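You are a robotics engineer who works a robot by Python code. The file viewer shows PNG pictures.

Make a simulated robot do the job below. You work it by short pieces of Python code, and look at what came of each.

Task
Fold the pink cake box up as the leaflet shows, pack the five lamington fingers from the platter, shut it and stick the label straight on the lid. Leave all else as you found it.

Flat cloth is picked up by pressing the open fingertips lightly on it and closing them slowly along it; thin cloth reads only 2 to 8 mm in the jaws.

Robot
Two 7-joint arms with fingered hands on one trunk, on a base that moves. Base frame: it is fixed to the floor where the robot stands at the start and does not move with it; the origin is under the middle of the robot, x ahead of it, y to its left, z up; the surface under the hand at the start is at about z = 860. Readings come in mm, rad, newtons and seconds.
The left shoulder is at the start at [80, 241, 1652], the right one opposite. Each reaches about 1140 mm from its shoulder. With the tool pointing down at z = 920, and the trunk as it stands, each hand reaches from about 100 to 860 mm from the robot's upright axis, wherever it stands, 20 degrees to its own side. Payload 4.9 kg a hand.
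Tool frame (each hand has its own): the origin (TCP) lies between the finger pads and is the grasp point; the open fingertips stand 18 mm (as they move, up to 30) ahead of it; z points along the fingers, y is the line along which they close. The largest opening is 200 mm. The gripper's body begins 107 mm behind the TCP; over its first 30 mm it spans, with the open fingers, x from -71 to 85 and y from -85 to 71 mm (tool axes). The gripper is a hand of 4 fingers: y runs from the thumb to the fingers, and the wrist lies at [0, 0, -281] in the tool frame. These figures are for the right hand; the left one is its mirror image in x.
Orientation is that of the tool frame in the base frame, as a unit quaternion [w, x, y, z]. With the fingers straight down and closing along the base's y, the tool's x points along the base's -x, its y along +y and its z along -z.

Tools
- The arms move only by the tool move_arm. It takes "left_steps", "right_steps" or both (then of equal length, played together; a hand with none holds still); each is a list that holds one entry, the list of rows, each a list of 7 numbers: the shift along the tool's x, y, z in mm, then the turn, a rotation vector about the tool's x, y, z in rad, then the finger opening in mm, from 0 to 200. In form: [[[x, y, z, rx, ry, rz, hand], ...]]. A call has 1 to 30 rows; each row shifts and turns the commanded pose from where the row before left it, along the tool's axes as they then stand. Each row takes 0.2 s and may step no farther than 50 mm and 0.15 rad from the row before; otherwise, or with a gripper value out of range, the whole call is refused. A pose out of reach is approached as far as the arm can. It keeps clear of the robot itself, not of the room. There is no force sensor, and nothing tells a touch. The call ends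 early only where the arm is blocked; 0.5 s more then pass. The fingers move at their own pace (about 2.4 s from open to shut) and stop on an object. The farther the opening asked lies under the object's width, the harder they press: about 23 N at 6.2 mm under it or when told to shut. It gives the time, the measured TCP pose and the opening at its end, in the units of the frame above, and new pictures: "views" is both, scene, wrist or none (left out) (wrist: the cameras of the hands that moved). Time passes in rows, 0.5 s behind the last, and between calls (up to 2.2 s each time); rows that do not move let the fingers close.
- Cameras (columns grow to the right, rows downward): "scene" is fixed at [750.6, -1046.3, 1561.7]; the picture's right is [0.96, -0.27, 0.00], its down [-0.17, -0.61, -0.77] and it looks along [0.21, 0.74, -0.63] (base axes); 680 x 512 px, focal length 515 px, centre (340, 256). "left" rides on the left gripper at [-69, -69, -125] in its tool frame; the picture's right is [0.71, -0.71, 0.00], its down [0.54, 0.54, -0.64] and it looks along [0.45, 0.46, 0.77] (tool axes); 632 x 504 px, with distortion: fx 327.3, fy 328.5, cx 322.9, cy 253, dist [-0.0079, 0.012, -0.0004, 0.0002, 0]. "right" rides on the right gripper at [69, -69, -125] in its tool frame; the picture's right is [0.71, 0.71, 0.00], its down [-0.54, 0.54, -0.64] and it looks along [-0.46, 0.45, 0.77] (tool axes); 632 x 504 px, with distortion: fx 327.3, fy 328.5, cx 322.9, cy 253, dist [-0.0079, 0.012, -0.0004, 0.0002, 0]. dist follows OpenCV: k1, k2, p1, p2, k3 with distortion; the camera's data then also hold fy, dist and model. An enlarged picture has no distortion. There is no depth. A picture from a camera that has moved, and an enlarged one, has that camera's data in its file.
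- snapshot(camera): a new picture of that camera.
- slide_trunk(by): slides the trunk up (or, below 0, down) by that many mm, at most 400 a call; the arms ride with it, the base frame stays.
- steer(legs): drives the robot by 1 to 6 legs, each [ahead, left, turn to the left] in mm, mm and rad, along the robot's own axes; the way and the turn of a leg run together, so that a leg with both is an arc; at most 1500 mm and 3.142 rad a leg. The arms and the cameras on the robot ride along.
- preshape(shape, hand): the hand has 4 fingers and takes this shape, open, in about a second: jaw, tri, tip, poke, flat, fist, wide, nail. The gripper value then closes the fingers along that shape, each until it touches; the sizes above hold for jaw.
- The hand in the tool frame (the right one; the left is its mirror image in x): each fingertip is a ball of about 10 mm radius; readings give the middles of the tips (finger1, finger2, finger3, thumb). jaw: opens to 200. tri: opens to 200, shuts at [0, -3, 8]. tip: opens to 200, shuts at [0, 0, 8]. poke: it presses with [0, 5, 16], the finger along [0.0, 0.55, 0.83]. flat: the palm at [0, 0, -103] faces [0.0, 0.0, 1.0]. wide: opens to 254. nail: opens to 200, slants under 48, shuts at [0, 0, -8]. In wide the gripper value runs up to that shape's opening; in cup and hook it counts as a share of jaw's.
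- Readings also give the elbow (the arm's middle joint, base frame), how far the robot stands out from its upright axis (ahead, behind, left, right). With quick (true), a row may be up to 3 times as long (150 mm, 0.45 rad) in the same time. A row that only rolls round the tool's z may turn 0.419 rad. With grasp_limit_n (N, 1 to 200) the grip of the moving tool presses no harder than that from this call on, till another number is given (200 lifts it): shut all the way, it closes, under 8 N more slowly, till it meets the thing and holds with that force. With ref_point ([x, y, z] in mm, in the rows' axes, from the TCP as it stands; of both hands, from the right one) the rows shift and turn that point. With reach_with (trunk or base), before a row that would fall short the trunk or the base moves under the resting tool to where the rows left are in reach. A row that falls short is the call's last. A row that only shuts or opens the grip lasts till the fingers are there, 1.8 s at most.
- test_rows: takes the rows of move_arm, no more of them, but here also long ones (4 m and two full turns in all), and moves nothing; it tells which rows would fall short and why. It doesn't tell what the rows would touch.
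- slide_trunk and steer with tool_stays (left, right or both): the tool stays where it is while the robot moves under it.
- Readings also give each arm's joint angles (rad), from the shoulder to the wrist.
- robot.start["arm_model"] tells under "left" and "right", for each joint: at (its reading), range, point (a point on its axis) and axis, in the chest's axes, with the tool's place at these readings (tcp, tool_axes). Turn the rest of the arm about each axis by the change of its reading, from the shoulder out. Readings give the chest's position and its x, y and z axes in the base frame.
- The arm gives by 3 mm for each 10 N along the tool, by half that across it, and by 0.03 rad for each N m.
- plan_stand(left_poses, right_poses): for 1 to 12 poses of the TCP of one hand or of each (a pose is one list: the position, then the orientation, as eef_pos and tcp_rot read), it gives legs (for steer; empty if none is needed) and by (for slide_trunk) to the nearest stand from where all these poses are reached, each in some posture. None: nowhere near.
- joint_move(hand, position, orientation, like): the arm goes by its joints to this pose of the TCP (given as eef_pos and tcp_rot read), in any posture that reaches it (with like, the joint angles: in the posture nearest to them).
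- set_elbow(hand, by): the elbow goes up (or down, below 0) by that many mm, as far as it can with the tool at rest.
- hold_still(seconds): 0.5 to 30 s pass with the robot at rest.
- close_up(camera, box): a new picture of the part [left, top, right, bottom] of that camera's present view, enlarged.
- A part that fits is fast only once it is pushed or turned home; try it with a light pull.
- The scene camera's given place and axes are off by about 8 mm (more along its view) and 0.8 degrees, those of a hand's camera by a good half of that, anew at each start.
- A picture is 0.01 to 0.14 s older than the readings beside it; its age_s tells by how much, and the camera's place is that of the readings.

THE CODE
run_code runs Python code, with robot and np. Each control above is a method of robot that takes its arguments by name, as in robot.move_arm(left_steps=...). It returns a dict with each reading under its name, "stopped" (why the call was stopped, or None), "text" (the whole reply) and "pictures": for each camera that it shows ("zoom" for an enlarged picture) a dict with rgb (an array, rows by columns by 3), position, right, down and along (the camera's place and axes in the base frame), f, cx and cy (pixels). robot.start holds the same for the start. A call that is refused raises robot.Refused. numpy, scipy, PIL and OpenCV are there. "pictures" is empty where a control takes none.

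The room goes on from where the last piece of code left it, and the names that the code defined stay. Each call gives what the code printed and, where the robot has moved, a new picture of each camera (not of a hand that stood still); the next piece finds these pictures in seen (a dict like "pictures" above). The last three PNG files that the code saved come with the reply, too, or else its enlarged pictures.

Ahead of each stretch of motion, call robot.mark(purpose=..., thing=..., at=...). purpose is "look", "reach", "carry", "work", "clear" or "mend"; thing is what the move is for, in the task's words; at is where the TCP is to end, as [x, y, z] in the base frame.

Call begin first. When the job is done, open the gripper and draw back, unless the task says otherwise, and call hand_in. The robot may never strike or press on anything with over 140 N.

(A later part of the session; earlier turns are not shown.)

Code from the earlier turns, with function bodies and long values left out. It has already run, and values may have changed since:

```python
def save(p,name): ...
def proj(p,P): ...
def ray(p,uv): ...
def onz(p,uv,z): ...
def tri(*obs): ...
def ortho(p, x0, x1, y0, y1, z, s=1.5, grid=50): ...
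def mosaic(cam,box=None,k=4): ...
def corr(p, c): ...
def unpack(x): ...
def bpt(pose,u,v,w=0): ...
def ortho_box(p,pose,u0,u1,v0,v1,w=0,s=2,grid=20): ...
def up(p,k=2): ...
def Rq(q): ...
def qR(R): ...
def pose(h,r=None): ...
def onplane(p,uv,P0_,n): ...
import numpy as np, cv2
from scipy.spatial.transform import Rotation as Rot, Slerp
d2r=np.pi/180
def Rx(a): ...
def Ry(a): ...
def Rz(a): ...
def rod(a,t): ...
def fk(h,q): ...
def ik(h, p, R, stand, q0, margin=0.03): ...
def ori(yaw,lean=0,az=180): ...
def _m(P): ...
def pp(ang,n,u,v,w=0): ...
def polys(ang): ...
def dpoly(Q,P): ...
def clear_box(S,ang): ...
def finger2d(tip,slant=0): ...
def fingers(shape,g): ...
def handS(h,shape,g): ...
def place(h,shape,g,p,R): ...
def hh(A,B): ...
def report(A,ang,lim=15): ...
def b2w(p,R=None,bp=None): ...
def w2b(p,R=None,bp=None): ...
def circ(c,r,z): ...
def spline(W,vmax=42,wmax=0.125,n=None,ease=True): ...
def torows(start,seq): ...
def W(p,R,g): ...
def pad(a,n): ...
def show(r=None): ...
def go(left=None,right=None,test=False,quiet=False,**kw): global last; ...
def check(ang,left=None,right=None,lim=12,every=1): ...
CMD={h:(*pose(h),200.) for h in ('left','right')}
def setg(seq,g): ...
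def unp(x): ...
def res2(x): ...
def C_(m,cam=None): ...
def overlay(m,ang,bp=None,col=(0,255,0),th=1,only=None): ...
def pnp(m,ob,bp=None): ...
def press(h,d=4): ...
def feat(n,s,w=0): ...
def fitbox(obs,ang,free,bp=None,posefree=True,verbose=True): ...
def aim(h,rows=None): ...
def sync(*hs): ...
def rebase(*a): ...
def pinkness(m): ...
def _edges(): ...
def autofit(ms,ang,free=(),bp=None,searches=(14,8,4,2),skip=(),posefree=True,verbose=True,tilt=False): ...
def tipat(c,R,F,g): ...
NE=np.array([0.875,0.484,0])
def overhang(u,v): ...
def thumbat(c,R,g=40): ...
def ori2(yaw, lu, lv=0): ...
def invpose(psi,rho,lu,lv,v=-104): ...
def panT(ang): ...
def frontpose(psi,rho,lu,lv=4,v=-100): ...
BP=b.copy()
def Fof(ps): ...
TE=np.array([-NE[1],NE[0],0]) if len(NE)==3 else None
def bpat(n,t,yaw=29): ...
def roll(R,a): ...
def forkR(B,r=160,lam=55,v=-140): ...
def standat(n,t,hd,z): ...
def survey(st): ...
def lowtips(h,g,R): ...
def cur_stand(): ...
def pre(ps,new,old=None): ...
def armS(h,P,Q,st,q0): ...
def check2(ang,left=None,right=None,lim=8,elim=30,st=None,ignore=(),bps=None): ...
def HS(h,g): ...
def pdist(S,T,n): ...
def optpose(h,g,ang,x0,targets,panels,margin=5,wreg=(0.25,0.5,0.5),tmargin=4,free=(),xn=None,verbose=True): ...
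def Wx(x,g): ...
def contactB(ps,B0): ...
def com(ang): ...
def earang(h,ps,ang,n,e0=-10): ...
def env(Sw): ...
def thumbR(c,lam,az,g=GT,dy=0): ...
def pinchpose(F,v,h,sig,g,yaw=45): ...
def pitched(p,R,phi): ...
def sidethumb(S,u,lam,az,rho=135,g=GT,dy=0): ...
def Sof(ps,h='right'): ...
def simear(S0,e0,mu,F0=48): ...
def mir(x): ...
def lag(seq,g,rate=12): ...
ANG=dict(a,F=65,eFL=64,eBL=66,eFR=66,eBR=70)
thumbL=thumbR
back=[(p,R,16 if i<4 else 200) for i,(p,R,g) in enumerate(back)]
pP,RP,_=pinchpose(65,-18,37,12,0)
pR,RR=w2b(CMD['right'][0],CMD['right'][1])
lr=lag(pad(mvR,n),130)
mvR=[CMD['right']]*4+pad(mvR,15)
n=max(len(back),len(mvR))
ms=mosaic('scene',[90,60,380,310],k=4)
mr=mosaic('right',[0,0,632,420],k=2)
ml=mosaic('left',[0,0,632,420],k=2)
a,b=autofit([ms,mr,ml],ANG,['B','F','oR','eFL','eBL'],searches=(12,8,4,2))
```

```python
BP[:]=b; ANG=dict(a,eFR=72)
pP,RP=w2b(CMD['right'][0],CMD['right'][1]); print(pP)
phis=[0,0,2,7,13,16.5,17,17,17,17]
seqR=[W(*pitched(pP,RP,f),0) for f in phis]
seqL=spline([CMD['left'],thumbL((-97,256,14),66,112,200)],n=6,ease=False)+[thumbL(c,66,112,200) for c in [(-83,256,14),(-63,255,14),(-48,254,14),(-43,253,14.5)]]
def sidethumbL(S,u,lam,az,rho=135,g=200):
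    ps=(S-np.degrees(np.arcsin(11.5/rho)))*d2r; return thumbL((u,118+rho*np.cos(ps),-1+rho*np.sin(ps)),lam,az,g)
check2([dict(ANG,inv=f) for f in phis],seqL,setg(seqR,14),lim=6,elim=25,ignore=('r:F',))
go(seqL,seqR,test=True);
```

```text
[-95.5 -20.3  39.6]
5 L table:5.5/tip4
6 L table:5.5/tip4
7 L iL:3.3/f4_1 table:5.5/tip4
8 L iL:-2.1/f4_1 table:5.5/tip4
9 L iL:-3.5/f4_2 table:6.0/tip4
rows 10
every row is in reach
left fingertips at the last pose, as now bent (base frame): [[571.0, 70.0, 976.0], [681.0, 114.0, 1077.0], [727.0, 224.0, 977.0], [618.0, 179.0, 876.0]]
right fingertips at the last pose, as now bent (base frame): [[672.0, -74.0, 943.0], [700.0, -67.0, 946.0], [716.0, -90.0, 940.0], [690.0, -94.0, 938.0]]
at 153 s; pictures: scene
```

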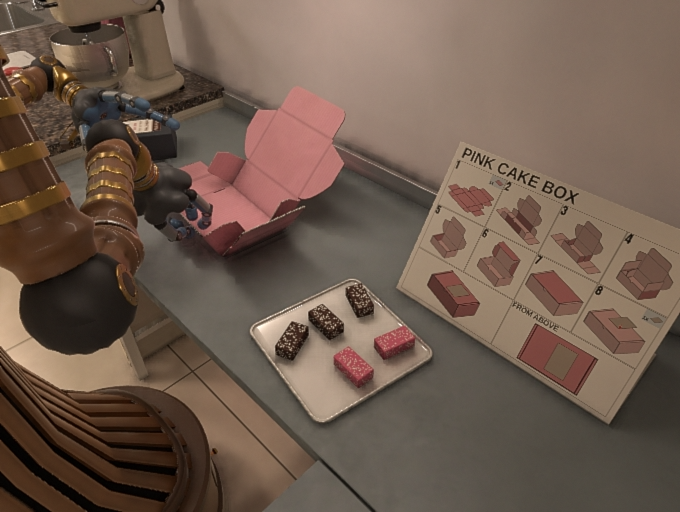

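```python
phis=[0,0,0,0,2,7,13,16.5,17,17,17,17]
seqR=[W(*pitched(pP,RP,f),0) for f in phis]
seqL=spline([CMD['left'],thumbL((-97,256,14),66,112,200)],n=8,ease=True)+[thumbL(c,66,112,200) for c in [(-83,256,14),(-63,255,14),(-48,254,14),(-43,253,14.5)]]
robot.mark(purpose='reach',thing='left side wall of the cake box',at=[float(x) for x in seqL[-1][0]])
go(seqL,seqR)
ms=mosaic('scene',[90,60,380,310],k=4); ml=mosaic('left',[0,0,632,420],k=2)
a,b=autofit([ms,ml],dict(ANG,inv=16.5),['inv','B','F'],searches=(12,8,4,2))
overlay(ms,a,b).save('a.png')
```

```text
TEXT ["left joints allow a turn about the tool's z of: [1.222, -4.538]", "right joints allow a turn about the tool's z of: [3.142, -3.316]"]
left box [-28.6 217.  118.9] err [ 0.8 -1.   0.7] rot [ 0.2 -0.2 -0.4] g 199.7 q [0.14, -0.127, 0.318, 1.7, 1.187, -1.754, -1.651]
   tips [[-110.7, -0.3, 7.7], [-0.2, 109.1, 9.7], [109.7, -0.1, 8.3], [0.3, -110.4, 8.3]]
right box [-75.  -20.7  88.3] err [ 0.9 -0.1  0.2] rot [ 0.1 -0.1 -0.1] g 7.0 q [-1.457, -0.41, 0.737, 2.142, 0.286, -1.564, 0.157]
   tips [[10.5, 0.1, 7.5], [-1.6, 11.8, 5.8], [-11.8, 0.2, 7.0], [-0.4, -9.0, 7.0]]
t 156.2 stopped None base [309.4, -260.7, 0.525] chest [308.8, -256.6, 1581.9]
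shift [ 0.6 -1.6 -0.2] pose [756.3 -38.8] 22.78 {'inv': (18.2, 0.1), 'B': (46.7, 0.2), 'F': (63.5, 0.5)} n [201, 124] rms 0.49 camerr [[ 0.  -0.  -0. ]
 [ 1.2 -1.2 -2.3]]
at 156 s; pictures: scene, right, left, a.png
```

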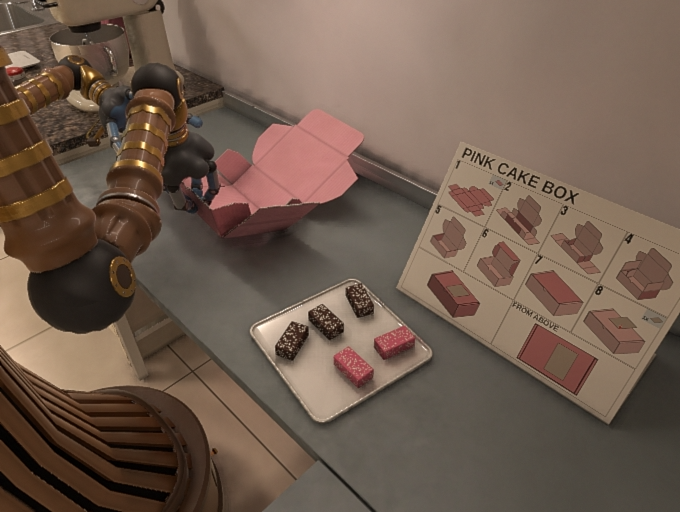

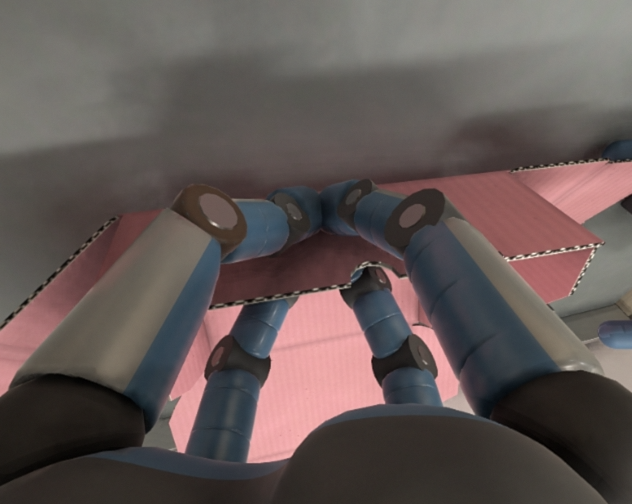

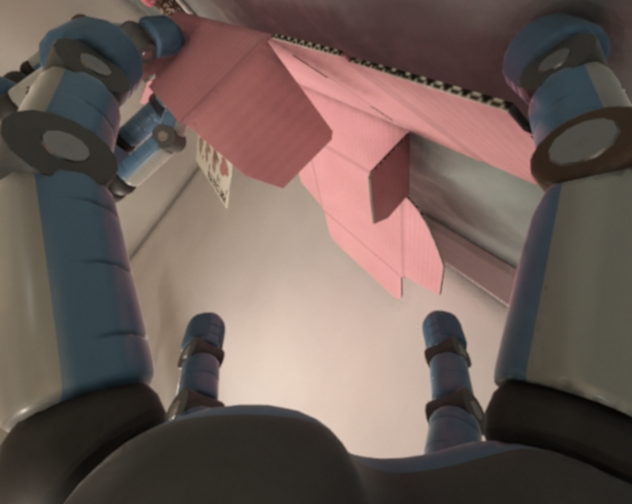

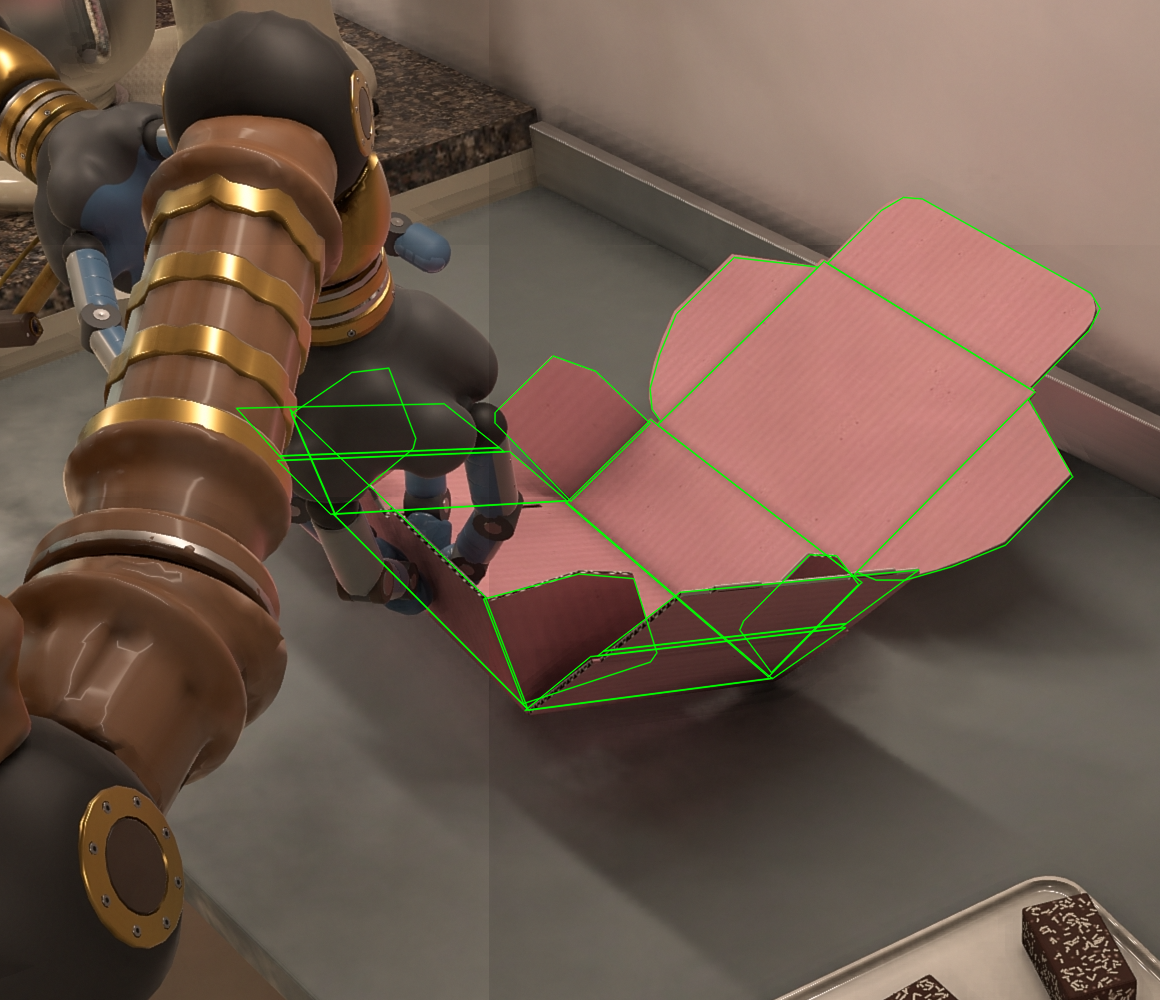

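```python
dn=[W(*pitched(pP,RP,f),0) for f in (15,10,5,1)]+[W(pP+[0,0,-3],RP,0),W(pP+[0,0,-6],RP,0)]
BP[:2]=BP[:2]*.5+b[:2]*.5
arc=spline([CMD['left'],sidethumbL(22,-45,66,110),sidethumbL(45,-42,66,107),sidethumbL(70,-30,66,103),sidethumbL(90,-18,66,100),sidethumbL(106,-12,66,97)],vmax=24)
arc=[CMD['left']]*2+arc
ph2=pad([15,10,5,1,0],len(arc)); Ss=[Sof(s) for s in arc]
check2([dict(ANG,inv=f,oL=max(S_-f*0.97,0),eFL=max(69,S_),eBL=max(69,S_)) for f,S_ in zip(ph2,Ss)],arc,setg(dn,14),lim=6,elim=20,ignore=('r:F','l:iL'))
robot.mark(purpose='work',thing='left side wall of the cake box',at=[float(x) for x in arc[-1][0]])
go(arc,dn)
ms=mosaic('scene',[90,60,380,310],k=4); mr=mosaic('right',[0,0,632,420],k=2)
a,b=autofit([ms,mr],dict(ANG,oL=95,sL=10,iL=10,eFL=105,eBL=102),['B','F','oL','oR'],searches=(12,8,4,2))
overlay(ms,a,b).save('a.png')
```

```text
0 L table:6.0/tip4
1 L table:6.0/tip4
rows 14
TEXT ["left joints allow a turn about the tool's z of: [1.571, -4.189]", "right joints allow a turn about the tool's z of: [3.316, -3.665]"]
left box [ -7.7  53.5 236. ] err [ 0.3 -1.3  0.8] rot [ 0.1  0.1 -0.6] g 199.8 q [-0.033, -0.065, 0.113, 1.927, 1.194, -1.763, -1.335]
   tips [[-110.7, -0.3, 7.7], [-0.2, 109.1, 9.7], [109.7, -0.1, 8.3], [0.3, -108.3, 8.6]]
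right box [-95.  -18.6  35.9] err [0.1 0.9 2.3] rot [ 0.1 -0.1 -0.3] g 7.0 q [-1.449, -0.55, 0.438, 2.091, -0.112, -1.227, 0.424]
   tips [[10.5, 0.1, 7.5], [-1.6, 11.8, 5.8], [-11.8, 0.2, 7.0], [-0.4, -9.0, 7.0]]
t 159.5 stopped None base [309.4, -260.7, 0.525] chest [307.9, -257.8, 1582.1]
shift [ 2.9 -2.7 -1.6] pose [758.8 -40.7] 21.37 {'B': (47.5, 0.2), 'F': (62.2, 0.5), 'oL': (96.1, 0.2), 'oR': (49.3, 0.2)} n [191, 48] rms 0.52 camerr [[ 0.  -0.  -0. ]
 [-0.5 -0.5 -1.5]]
at 159 s; pictures: scene, right, left, a.png
```

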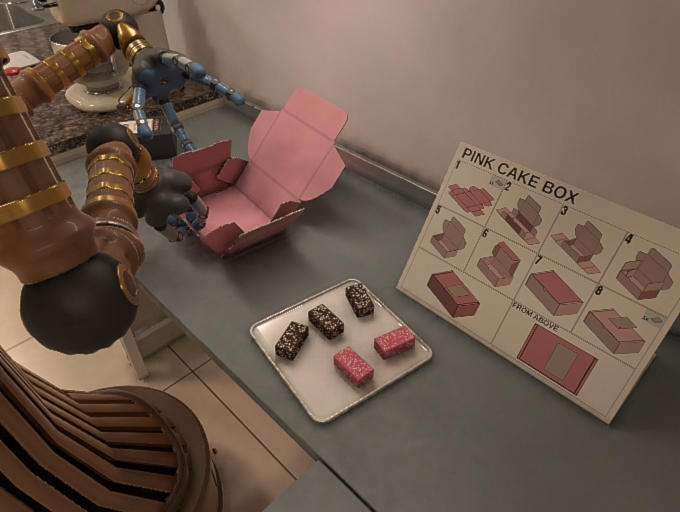

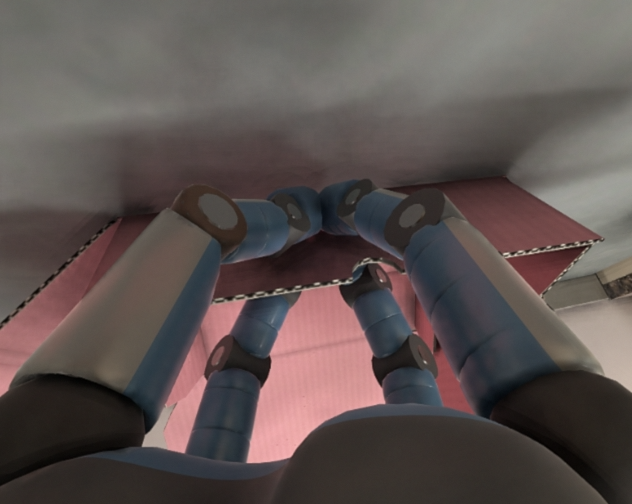

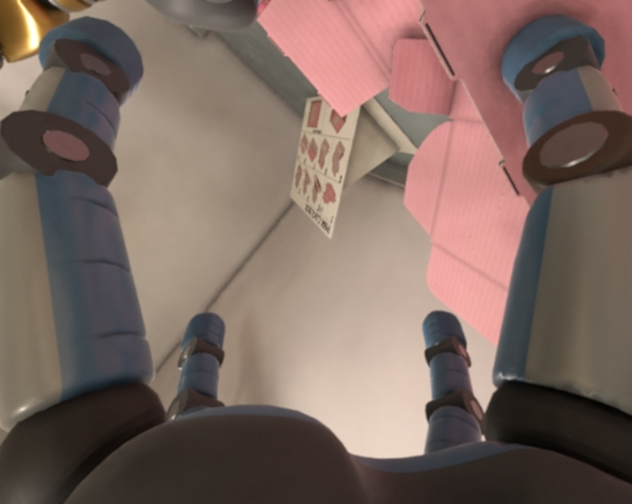

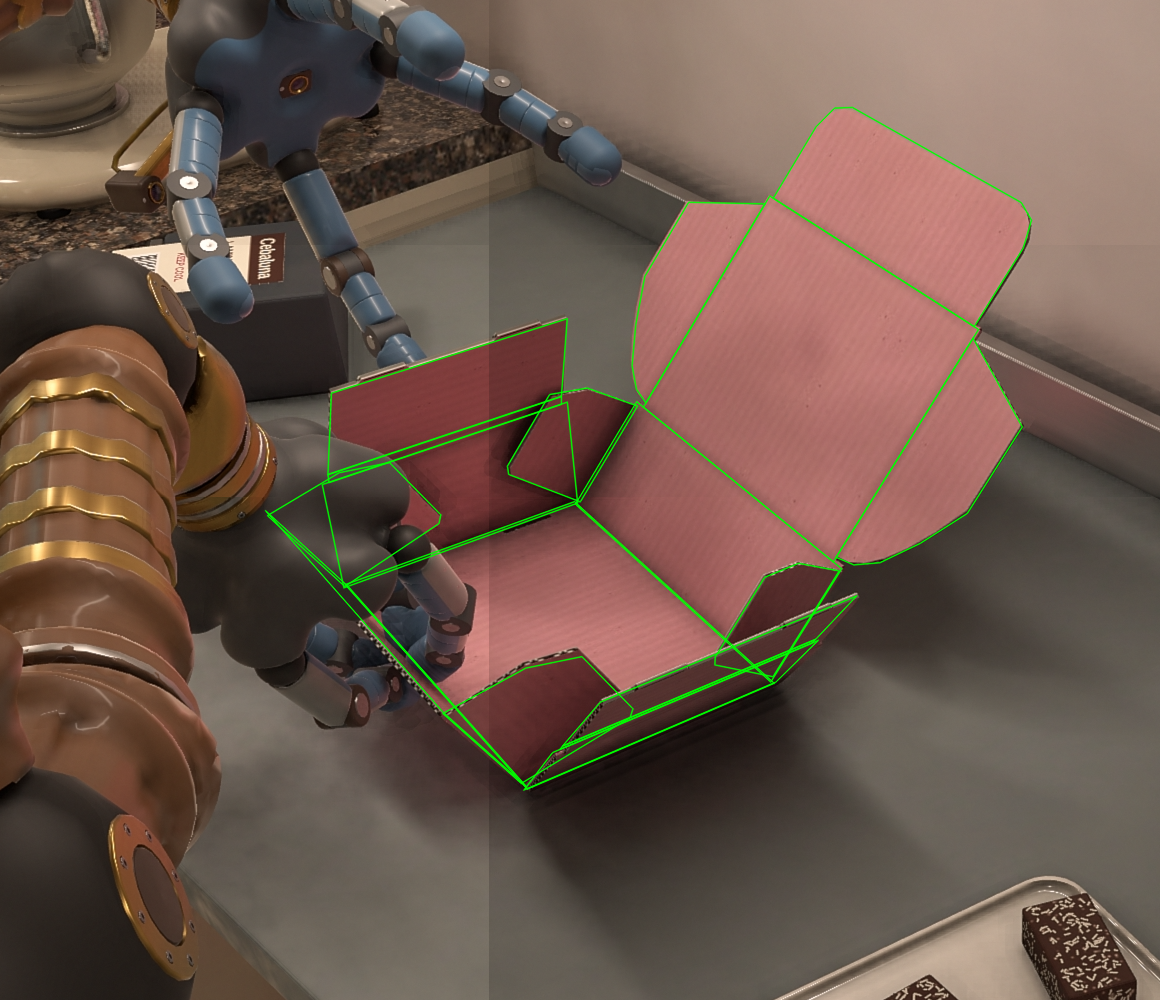

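```python
BP[:]=b; ANG=dict(a,oL=45,sL=0,iL=0,eFL=70,eBL=70,F=63)
pP,RP=w2b(CMD['right'][0],CMD['right'][1]); print(pP,np.degrees(Rot.from_matrix(RP@pinchpose(65,-18,37,12,0)[1].T).as_rotvec()))
def Wb(p,R,g,bp): P_,Q_=b2w(np.array(p,float),R,bp); return (P_,Q_,g)
def ease(n): t=np.arange(1,n+1)/n; return t*t*(3-2*t)
def arcpt(S,rho,u,s=1): ps=(S-np.degrees(np.arcsin(11.5/rho)))*d2r; return np.array([u,s*(118+rho*np.cos(ps)),-1+rho*np.sin(ps)])
def byth(c,yaw,lam,az,g): R=ori(yaw,lam,az); return np.array(c)-R@[0,-(10+g/2),8],R
BPm=bpat(733,-440,30.0); GR=65
b1=spline([CMD['left'],sidethumbL(85,-16,66,96),sidethumbL(60,-22,66,94),sidethumbL(38,-28,66,92,rho=132)],vmax=30)
nb=len(b1); ns=12; E=ease(ns); bps=[BP.copy()]*nb+[BP+(BPm-BP)*e for e in E]
b2=[]; gs=[]
for i,e in enumerate(E):
    g=max(200-12*(i+1),GR); gs.append(g); b2.append(Wb(*byth(arcpt(38,130,-28-6*e),-88+43*e,66,92-2*e,g),GR,bps[nb+i]))
b3=spline([b2[-1]]+[Wb(*byth(arcpt(S,128,-34),-45,66,90,GR),GR,BPm) for S in (55,75,94)],vmax=24)
seqL=b1+b2+b3; bps+= [BPm]*len(b3)
pN=pP+[0,0,4]
seqR=[CMD['right']]*(nb-2)+[Wb(pP+[0,0,2],RP,0,BP),Wb(pN,RP,0,BP)]+[Wb(pN,RP,0,bp) for bp in bps[nb:nb+ns]]+[Wb(pP+[0,0,2],RP,0,BPm),Wb(pP+[0,0,-1],RP,0,BPm)]
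gl=[200]*nb+gs+[GR]*len(b3)
def Sof2(ps,bp,g): c=w2b(ps[0]+ps[1]@np.array([0,-(10+g/2),8.]),bp=bp); d=abs(c[1])-118; return np.degrees(np.arctan2(c[2]+1,d)+np.arcsin(11.5/np.hypot(d,c[2]+1)))
Ss=[max(45,Sof2(s_,bp,g)) for s_,bp,g in zip(seqL,bps,gl)]; print(np.round(Ss))
check2([dict(ANG,oL=S_,eFL=max(70,S_),eBL=max(70,S_)) for S_ in Ss],[(p,R,g) for (p,R,_),g in zip(seqL,gl)],setg(seqR,14),lim=7,elim=25,ignore=('r:F',),bps=bps)
go(seqL,seqR,test=True);
```

```text
[-96.6 -18.5  33.6] [0.  0.  1.7]
[100.  91.  81.  71.  61.  52.  45.  45.  45.  45.  45.  45.  45.  45.  45.  45.  45.  45.  45.  45.  45.  49.  57.  66.  74.  83.  90.  94.]
0 L iL:0.3/tip4
1 L iL:0.4/tip4
2 L iL:0.4/tip4
3 L iL:0.3/tip4
4 L iL:0.3/tip4
5 L iL:0.3/tip4
6 L iL:5.3/tip4
12 L iL:4.8/f3_2
13 L iL:-7.4/f3_2
14 L iL:-9.3/tip3
15 L iL:-0.1/tip3
17 L disp:21/palm
18 L disp:15/palm
19 L disp:14/palm
20 L disp:22/palm
21 L iL:0.3/tip4
22 L iL:0.3/tip4
23 L iL:0.3/tip4
24 L iL:0.3/tip4
25 L iL:0.4/tip4
26 L iL:0.4/tip4
27 L iL:0.4/tip4
rows 28
every row is in reach
left fingertips at the last pose, as now bent (base frame): [[744.0, -6.0, 1088.0], [880.0, 70.0, 1088.0], [849.0, 126.0, 946.0], [715.0, 49.0, 946.0]]
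right fingertips at the last pose, as now bent (base frame): [[772.0, -88.0, 886.0], [784.0, -81.0, 895.0], [793.0, -93.0, 891.0], [781.0, -99.0, 885.0]]
at 159 s; pictures: scene
```

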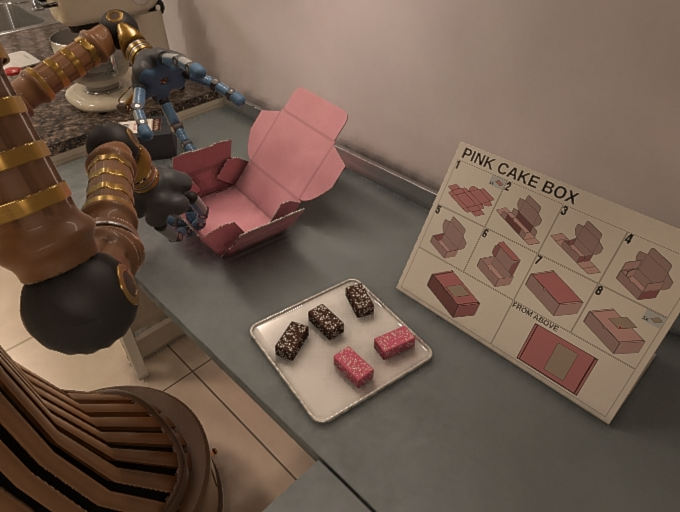

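```python
BPm=bpat(733,-455,30.0)
S1=[102,93,82,70,58,47,40,37]; nb=len(S1)
b1=[W(*byth(arcpt(S,134,-12-22*(i+1)/nb),-83+38*(i+1)/nb,66,97-7*(i+1)/nb,200),200) for i,S in enumerate(S1)]
ns=12; E=ease(ns); bps=[BP.copy()]*nb+[BP+(BPm-BP)*e for e in E]; b2=[]; gs=[]
for i,e in enumerate(E):
    g=max(200-12*(i+1),GR); gs.append(g); b2.append(Wb(*byth(arcpt(36,130,-34),-45,64,90,g),GR,bps[nb+i]))
b3=spline([b2[-1]]+[Wb(*byth(arcpt(S,128,-34),-45,66,90,GR),GR,BPm) for S in (55,75,94)],vmax=24)
b3=[b2[-1]]+b3
seqL=b1+b2+b3; bps+= [BPm]*len(b3)
seqR=[CMD['right']]*(nb-2)+[Wb(pP+[0,0,2],RP,0,BP),Wb(pN,RP,0,BP)]+[Wb(pN,RP,0,bp) for bp in bps[nb:nb+ns]]+[Wb(pP+[0,0,2],RP,0,BPm),Wb(pP+[0,0,-1],RP,0,BPm)]
gl=[200]*nb+gs+[GR]*len(b3)
Ss=[max(45,Sof2(s_,bp,g)) for s_,bp,g in zip(seqL,bps,gl)]; print(np.round(Ss))
check2([dict(ANG,oL=S_,eFL=max(70,S_),eBL=max(70,S_)) for S_ in Ss],[(p,R,g) for (p,R,_),g in zip(seqL,gl)],setg(seqR,14),lim=9,elim=25,ignore=('r:F',),bps=bps)
rows=np.array(torows(CMD['left'],seqL)); print(np.linalg.norm(rows[:,:3],axis=1).max(),np.linalg.norm(rows[:,3:6],axis=1).max())
go(seqL,seqR,test=True);
```

```text
[102.  93.  82.  70.  58.  47.  45.  45.  45.  45.  45.  45.  45.  45.  45.  45.  45.  45.  45.  45.  45.  45.  48.  56.  65.  74.  82.  90.  94.]
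0 L iL:0.3/tip4
1 L iL:0.4/tip4
2 L iL:0.4/tip4
3 L iL:0.3/tip4
4 L iL:0.3/tip4
5 L iL:0.3/tip4
18 L iL:8.2/f1_2 disp:23/palm
19 L iL:6.1/f2_2 disp:22/palm
20 L iL:6.1/f2_2 disp:22/palm
22 L iL:0.3/tip3
23 L iL:0.3/tip4
24 L iL:0.3/tip4
25 L iL:0.3/tip4
26 L iL:0.4/tip4
27 L iL:0.4/tip4
28 L iL:0.4/tip4
rows 29
32.36371382336571 0.09301462503097056
every row is in reach
left fingertips at the last pose, as now bent (base frame): [[751.0, -19.0, 1088.0], [887.0, 57.0, 1088.0], [856.0, 113.0, 946.0], [722.0, 35.0, 946.0]]
right fingertips at the last pose, as now bent (base frame): [[779.0, -102.0, 886.0], [791.0, -94.0, 895.0], [801.0, -106.0, 891.0], [788.0, -112.0, 884.0]]
at 159 s; pictures: scene
```

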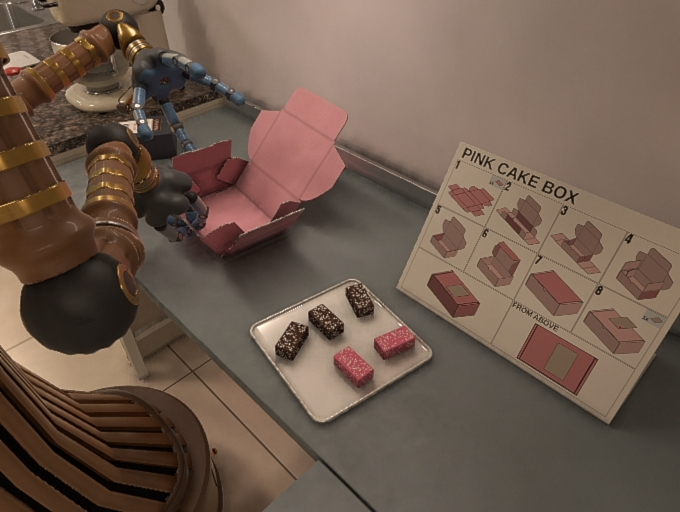

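```python
robot.mark(purpose='carry',thing='cake box toward the backsplash, left side wall held up',at=[float(x) for x in seqR[-1][0]])
go(seqL,seqR)
BP[:]=BPm
ms=mosaic('scene',[110,50,400,300],k=4); mr=mosaic('right',[0,0,632,420],k=2)
a,b=autofit([ms,mr],dict(ANG,oL=88,sL=6,iL=6,eFL=90,eBL=90),['B','F','oL','oR'],searches=(14,8,4,2))
overlay(ms,a,b).save('a.png'); print(np.r_[b[:2],0]@NE,np.r_[b[:2],0]@TE)
```

```text
TEXT ["left joints allow a turn about the tool's z of: [2.269, -3.665]", "right joints allow a turn about the tool's z of: [3.665, -3.316]"]
left box [ 71.7  71.8 157.1] err [-0.9 -2.5 -0.5] rot [ 0.3 -0.3 -0.4] g 65.8 q [0.052, 0.106, 0.03, 1.55, 1.152, -1.681, -0.749]
   tips [[-42.5, 1.0, 7.8], [-0.3, 42.2, 7.9], [41.4, 0.3, 7.7], [0.4, -42.1, 7.5]]
right box [  1.  -73.6  36.3] err [-0.6 -1.1  3.7] rot [ 0.3 -0.3  0. ] g 7.1 q [-1.541, -0.627, 0.737, 2.016, 0.194, -1.079, 0.084]
   tips [[10.5, 0.1, 7.5], [-0.2, 11.9, 6.3], [-11.8, 0.2, 7.0], [0.6, -9.0, 6.2]]
t 165.9 stopped None base [309.4, -260.7, 0.525] chest [308.0, -256.6, 1582.9]
shift [-6.1  5.6  4.1] pose [855.5 -37.7] 34.13 {'B': (47.2, 0.1), 'F': (60.1, 0.3), 'oL': (95.2, 0.2), 'oR': (48.2, 0.6)} n [150, 46] rms 0.35 camerr [[ 0.   0.   0. ]
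 [ 0.4 -0.2 -0.1]]
730.2780737362685 -447.04140063024437
at 166 s; pictures: scene, right, left, a.png
```

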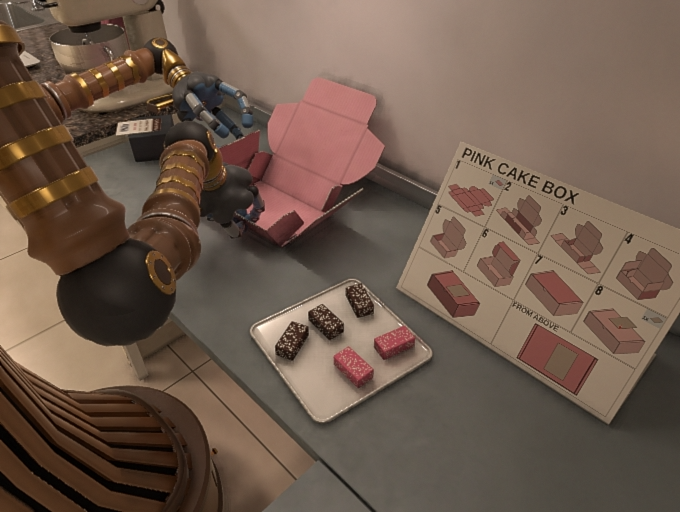

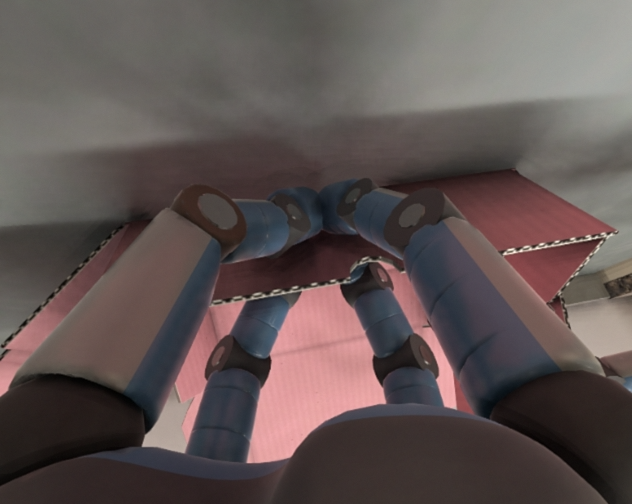

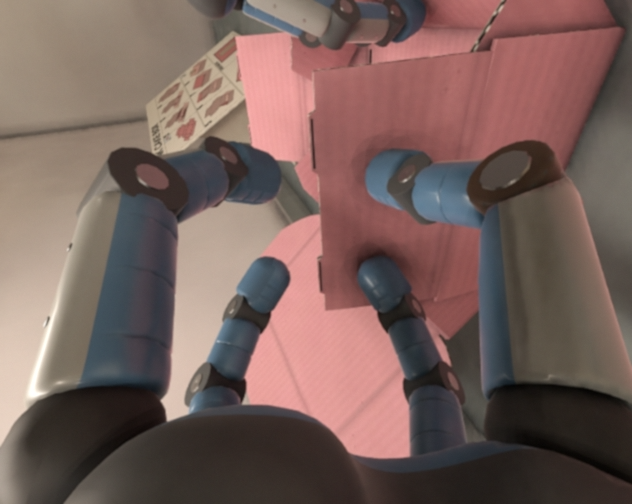

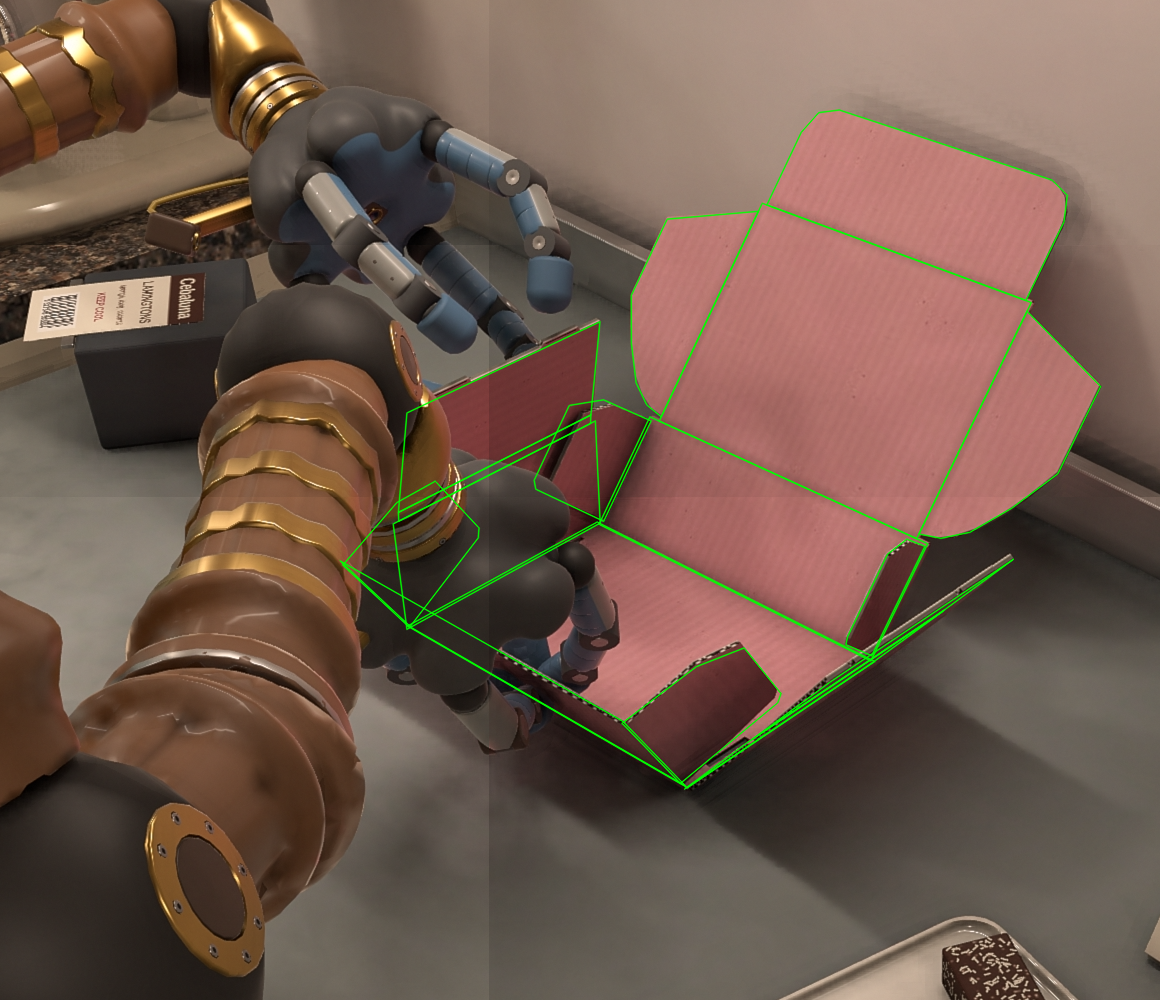

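```python
BP[:]=b; ANG=dict(a)
pP,RP=w2b(CMD['right'][0],CMD['right'][1]); pL,RL=w2b(CMD['left'][0],CMD['left'][1]); print(pP,pL)
def pinch2(F,h,v=-20,Fh=None):
    p,R,_=pinchpose(F,v,h,12,0); c=p+R@[0,0,8]; R=pinchpose(Fh or F,v,h,12,0)[1]; return c-R@[0,0,8],R
print(pinch2(60,35,Fh=65)[0])
BPn=bpat(800,-450,29.5)
tR=Wb(*pinch2(61,35.5,v=-19,Fh=65),0,BPn); tL=Wb(*byth(arcpt(86,128,-34),-45,68,90,GR),GR,BPn)
seqR=spline([CMD['right'],(CMD['right'][0]+[0,0,4.5]+NE*4,CMD['right'][1],0),tR],n=7); seqL=spline([CMD['left'],tL],n=7)
robot.mark(purpose='carry',thing='cake box to the backsplash',at=[float(x) for x in seqR[-1][0]])
go(seqL,seqR)
BP[:]=BPn
ms=mosaic('scene',[120,40,410,290],k=4); mr=mosaic('right',[0,0,632,420],k=2); save(ms,'a.png')
```

```text
[-95.8 -19.6  32.6] [  6.3 107.5 157.7]
[-97.1 -21.7  36.4]
TEXT ["left joints allow a turn about the tool's z of: [2.094, -3.84]", "right joints allow a turn about the tool's z of: [3.491, -3.142]"]
left box [ 75.3 125.4 156.3] err [-0.7 -0.3  0.1] rot [ 0.4 -0.4 -0.5] g 65.5 q [0.08, 0.278, 0.045, 1.304, 1.169, -1.702, -0.84]
   tips [[-42.5, 1.0, 7.8], [-0.3, 42.2, 7.9], [41.4, 0.3, 7.7], [0.4, -42.1, 7.5]]
right box [-29.  -21.6  38. ] err [-0.1  0.3  0.9] rot [0.1 0.3 0.1] g 7.0 q [-1.518, -0.436, 0.923, 1.901, 0.244, -1.15, -0.145]
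   tips [[10.5, 0.1, 7.5], [0.2, 12.8, 5.9], [-11.8, 0.2, 7.0], [0.6, -9.0, 6.2]]
t 167.8 stopped None base [309.4, -260.7, 0.525] chest [310.9, -256.2, 1581.8]
at 168 s; pictures: scene, right, left, a.png
```

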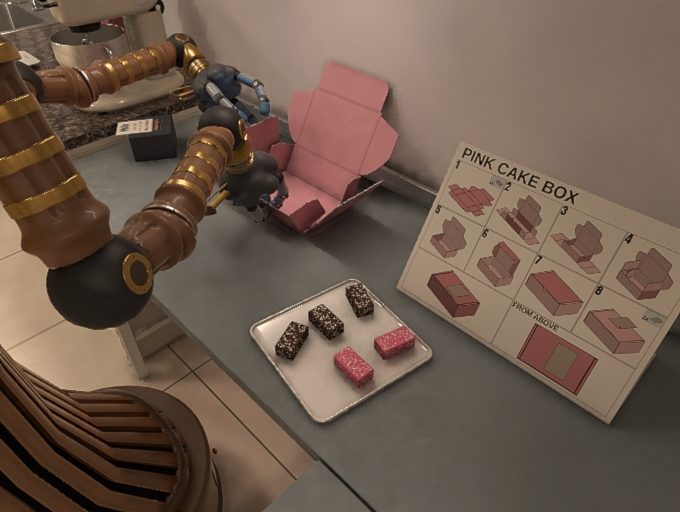

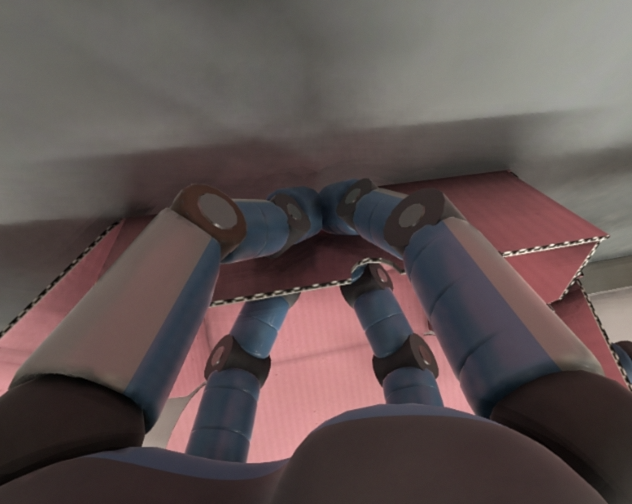

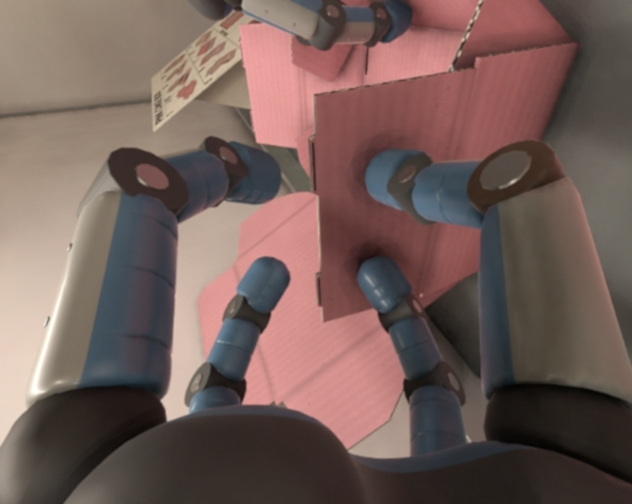

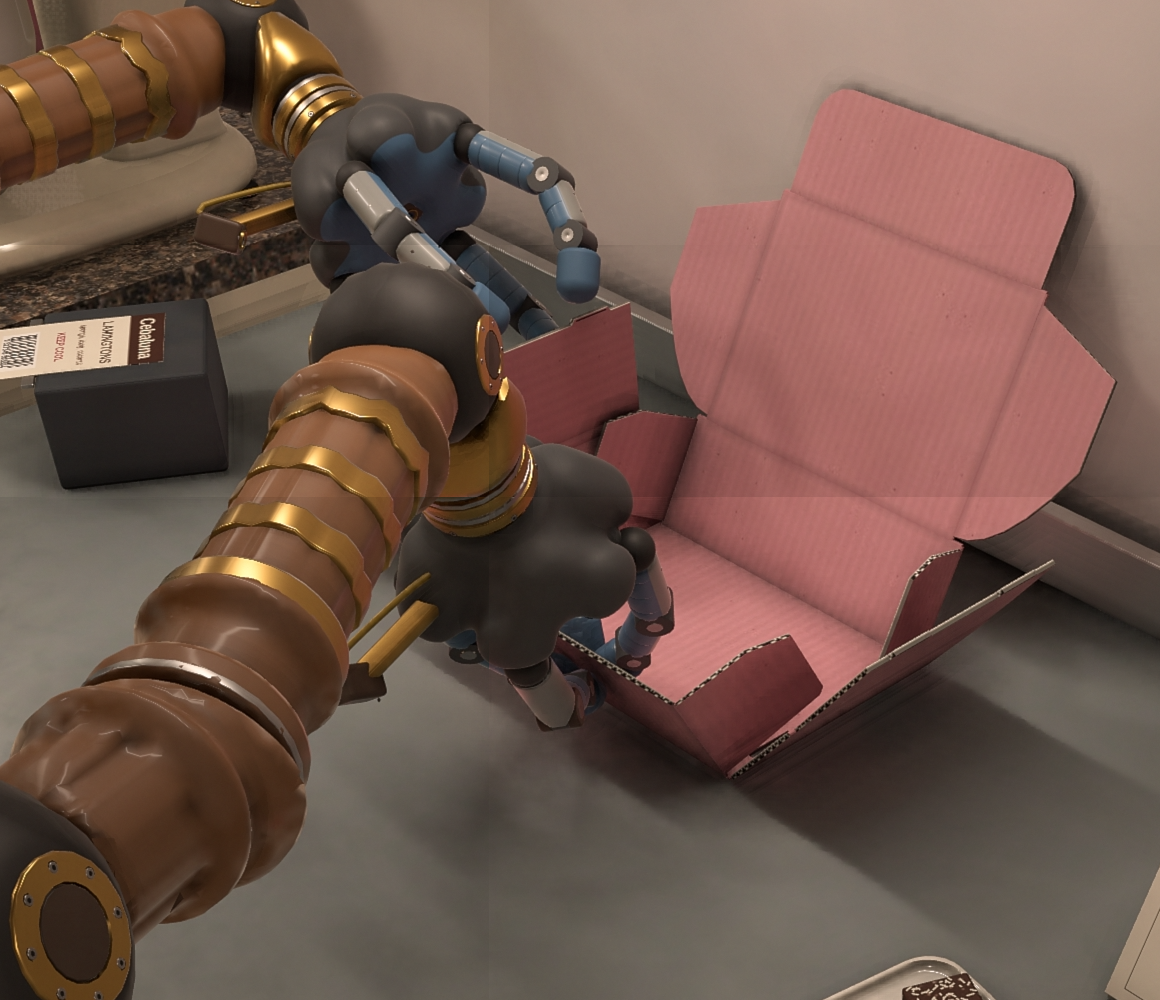

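```python
a,b=autofit([ms,mr],dict(ANG,B=57,oL=82,sL=4,iL=4,eFL=85,eBL=85,oR=46),['B','F','oL','oR','lid'],searches=(14,8,4,2))
overlay(ms,a,b).save('a.png'); print(np.r_[b[:2],0]@NE,np.r_[b[:2],0]@TE)
for v in (-83,83): q=b2w(pp(a,'tuck',371,v,-2),bp=b); print('tuck tip n',q@NE,q[2])
```

```text
shift [-1.3 -1.2  0.7] pose [916.5  -7.7] 30.2 {'B': (60.6, 0.7), 'F': (63.4, 0.3), 'oL': (84.4, 0.2), 'oR': (49.2, 0.7), 'lid': (-1.3, 0.9)} n [157, 57] rms 0.36 camerr [[-0.  -0.  -0. ]
 [-1.3 -0.4 -1.3]]
798.2303426811648 -450.354720176621
tuck tip n 1026.1625799306 1114.6757661899962
tuck tip n 1022.5519258059361 1114.6757661899962
at 168 s; pictures: a.png
```

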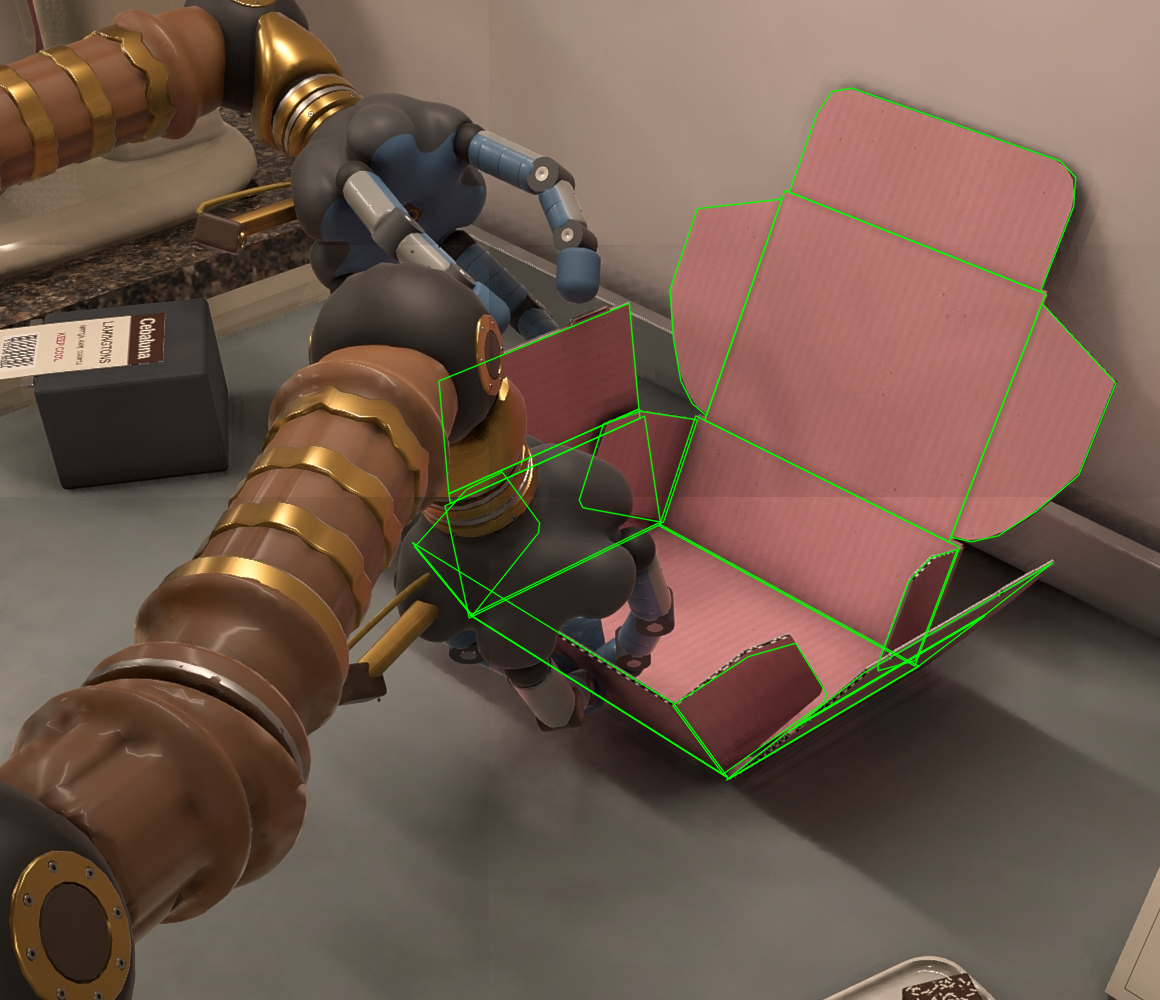

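```python
BP[:]=b; ANG=dict(a)
_env1=env
def env(Sw):
    o=_env1(Sw); o['wall']=1023-Sw[:,:3]@NE-Sw[:,3]; return o
pP,RP=w2b(CMD['right'][0],CMD['right'][1]); print(pP, pinch2(63.4,35.5,v=-19,Fh=65)[0])
BP1=bpat(925.5,-450,29.5)
n=14; E=np.r_[ease(11),1,1,1]; Fs=np.interp(np.arange(n),[0,7,9,12,13],[63.4,63.4,70,89,91]); bps=[BP+(BP1-BP)*e for e in E]
seqR=[Wb(*pinch2(F,35.5,v=-19,Fh=max(F,65)),0,bp) for F,bp in zip(Fs,bps)]
seqR=[(p+(CMD['right'][0]-seqR[0][0]+ (bps[0][:2]-BP[:2]).tolist().__add__([0]))*max(0,1-i/4),R,g) for i,(p,R,g) in enumerate(seqR)]
seqL=[Wb(*byth(arcpt(85,128,-34),-45,68+6*e,90,GR),GR,bp) for e,bp in zip(E,bps)]
Bs=[min(90,np.degrees(np.arccos(min(1,(1024-(np.r_[bp[:2],0]@NE)-77.5)/295)))+ (4 if i>=10 else 0)) for i,bp in enumerate(bps)]; print(np.round(Bs))
check2([dict(ANG,B=B,F=F,eFL=88,eBL=88,eFR=85,eBR=85) for B,F in zip(Bs,Fs)],seqL,setg(seqR,14),lim=12,elim=25,ignore=('r:F','l:iL'),bps=bps)
go(seqL,seqR,test=True);
```

```text
[-95.4 -19.1  37.1] [-95.5 -20.7  37.8]
[60. 62. 65. 68. 72. 75. 78. 81. 84. 85. 90. 90. 90. 90.]
7 R ik:8
8 R ik:24
9 R ik:42
10 R ik:68
11 R ik:92
12 R ik:116
13 R ik:124
rows 14
every row is in reach
left fingertips at the last pose, as now bent (base frame): [[937.0, 143.0, 1046.0], [989.0, 171.0, 1046.0], [981.0, 186.0, 989.0], [930.0, 157.0, 988.0]]
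right fingertips at the last pose, as now bent (base frame): [[962.0, 3.0, 898.0], [975.0, 12.0, 901.0], [983.0, -2.0, 896.0], [969.0, -8.0, 898.0]]
at 168 s; pictures: scene
```

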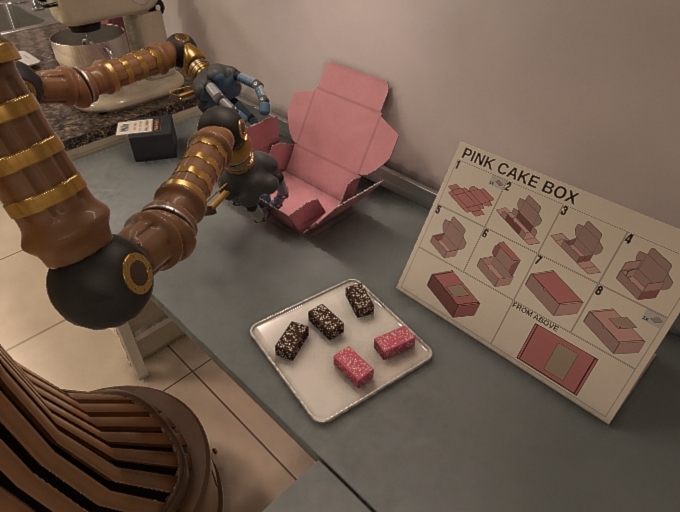

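```python
robot.mark(purpose='work',thing='front and back walls of the cake box (stand them upright)',at=[float(x) for x in seqR[-1][0]])
go(seqL,seqR)
BP[:]=BP1
ms=mosaic('scene',[150,30,420,270],k=4); mr=mosaic('right',[0,0,632,420],k=2); ml=mosaic('left',[0,0,632,420],k=2); save(ms,'a.png')
```

```text
TEXT ["left joints allow a turn about the tool's z of: [1.745, -4.189]", "right joints allow a turn about the tool's z of: [4.538, -2.269]"]
left box [122.9 135.5 158.4] err [-0.7 -2.9  2.4] rot [ 0.2 -0.3 -0.8] g 65.3 q [0.098, 0.712, 0.028, 0.534, 1.244, -1.6, -1.141]
   tips [[-42.5, 1.0, 7.8], [-0.3, 42.2, 7.9], [42.5, -0.5, 8.4], [0.4, -42.1, 7.5]]
right box [ 48.3 -21.4  41.3] err [-3.  -0.9 -1. ] rot [-0.1  0.2 -0.3] g 7.3 q [-0.763, 0.604, 1.117, 1.255, -0.335, -1.621, -1.028]
   tips [[10.3, -0.1, 7.8], [-0.3, 11.2, 6.4], [-11.7, 0.2, 6.7], [-0.2, -10.2, 7.0]]
t 171.9 stopped None base [309.4, -260.7, 0.525] chest [310.7, -255.6, 1582.6]
at 172 s; pictures: scene, right, left, a.png
```

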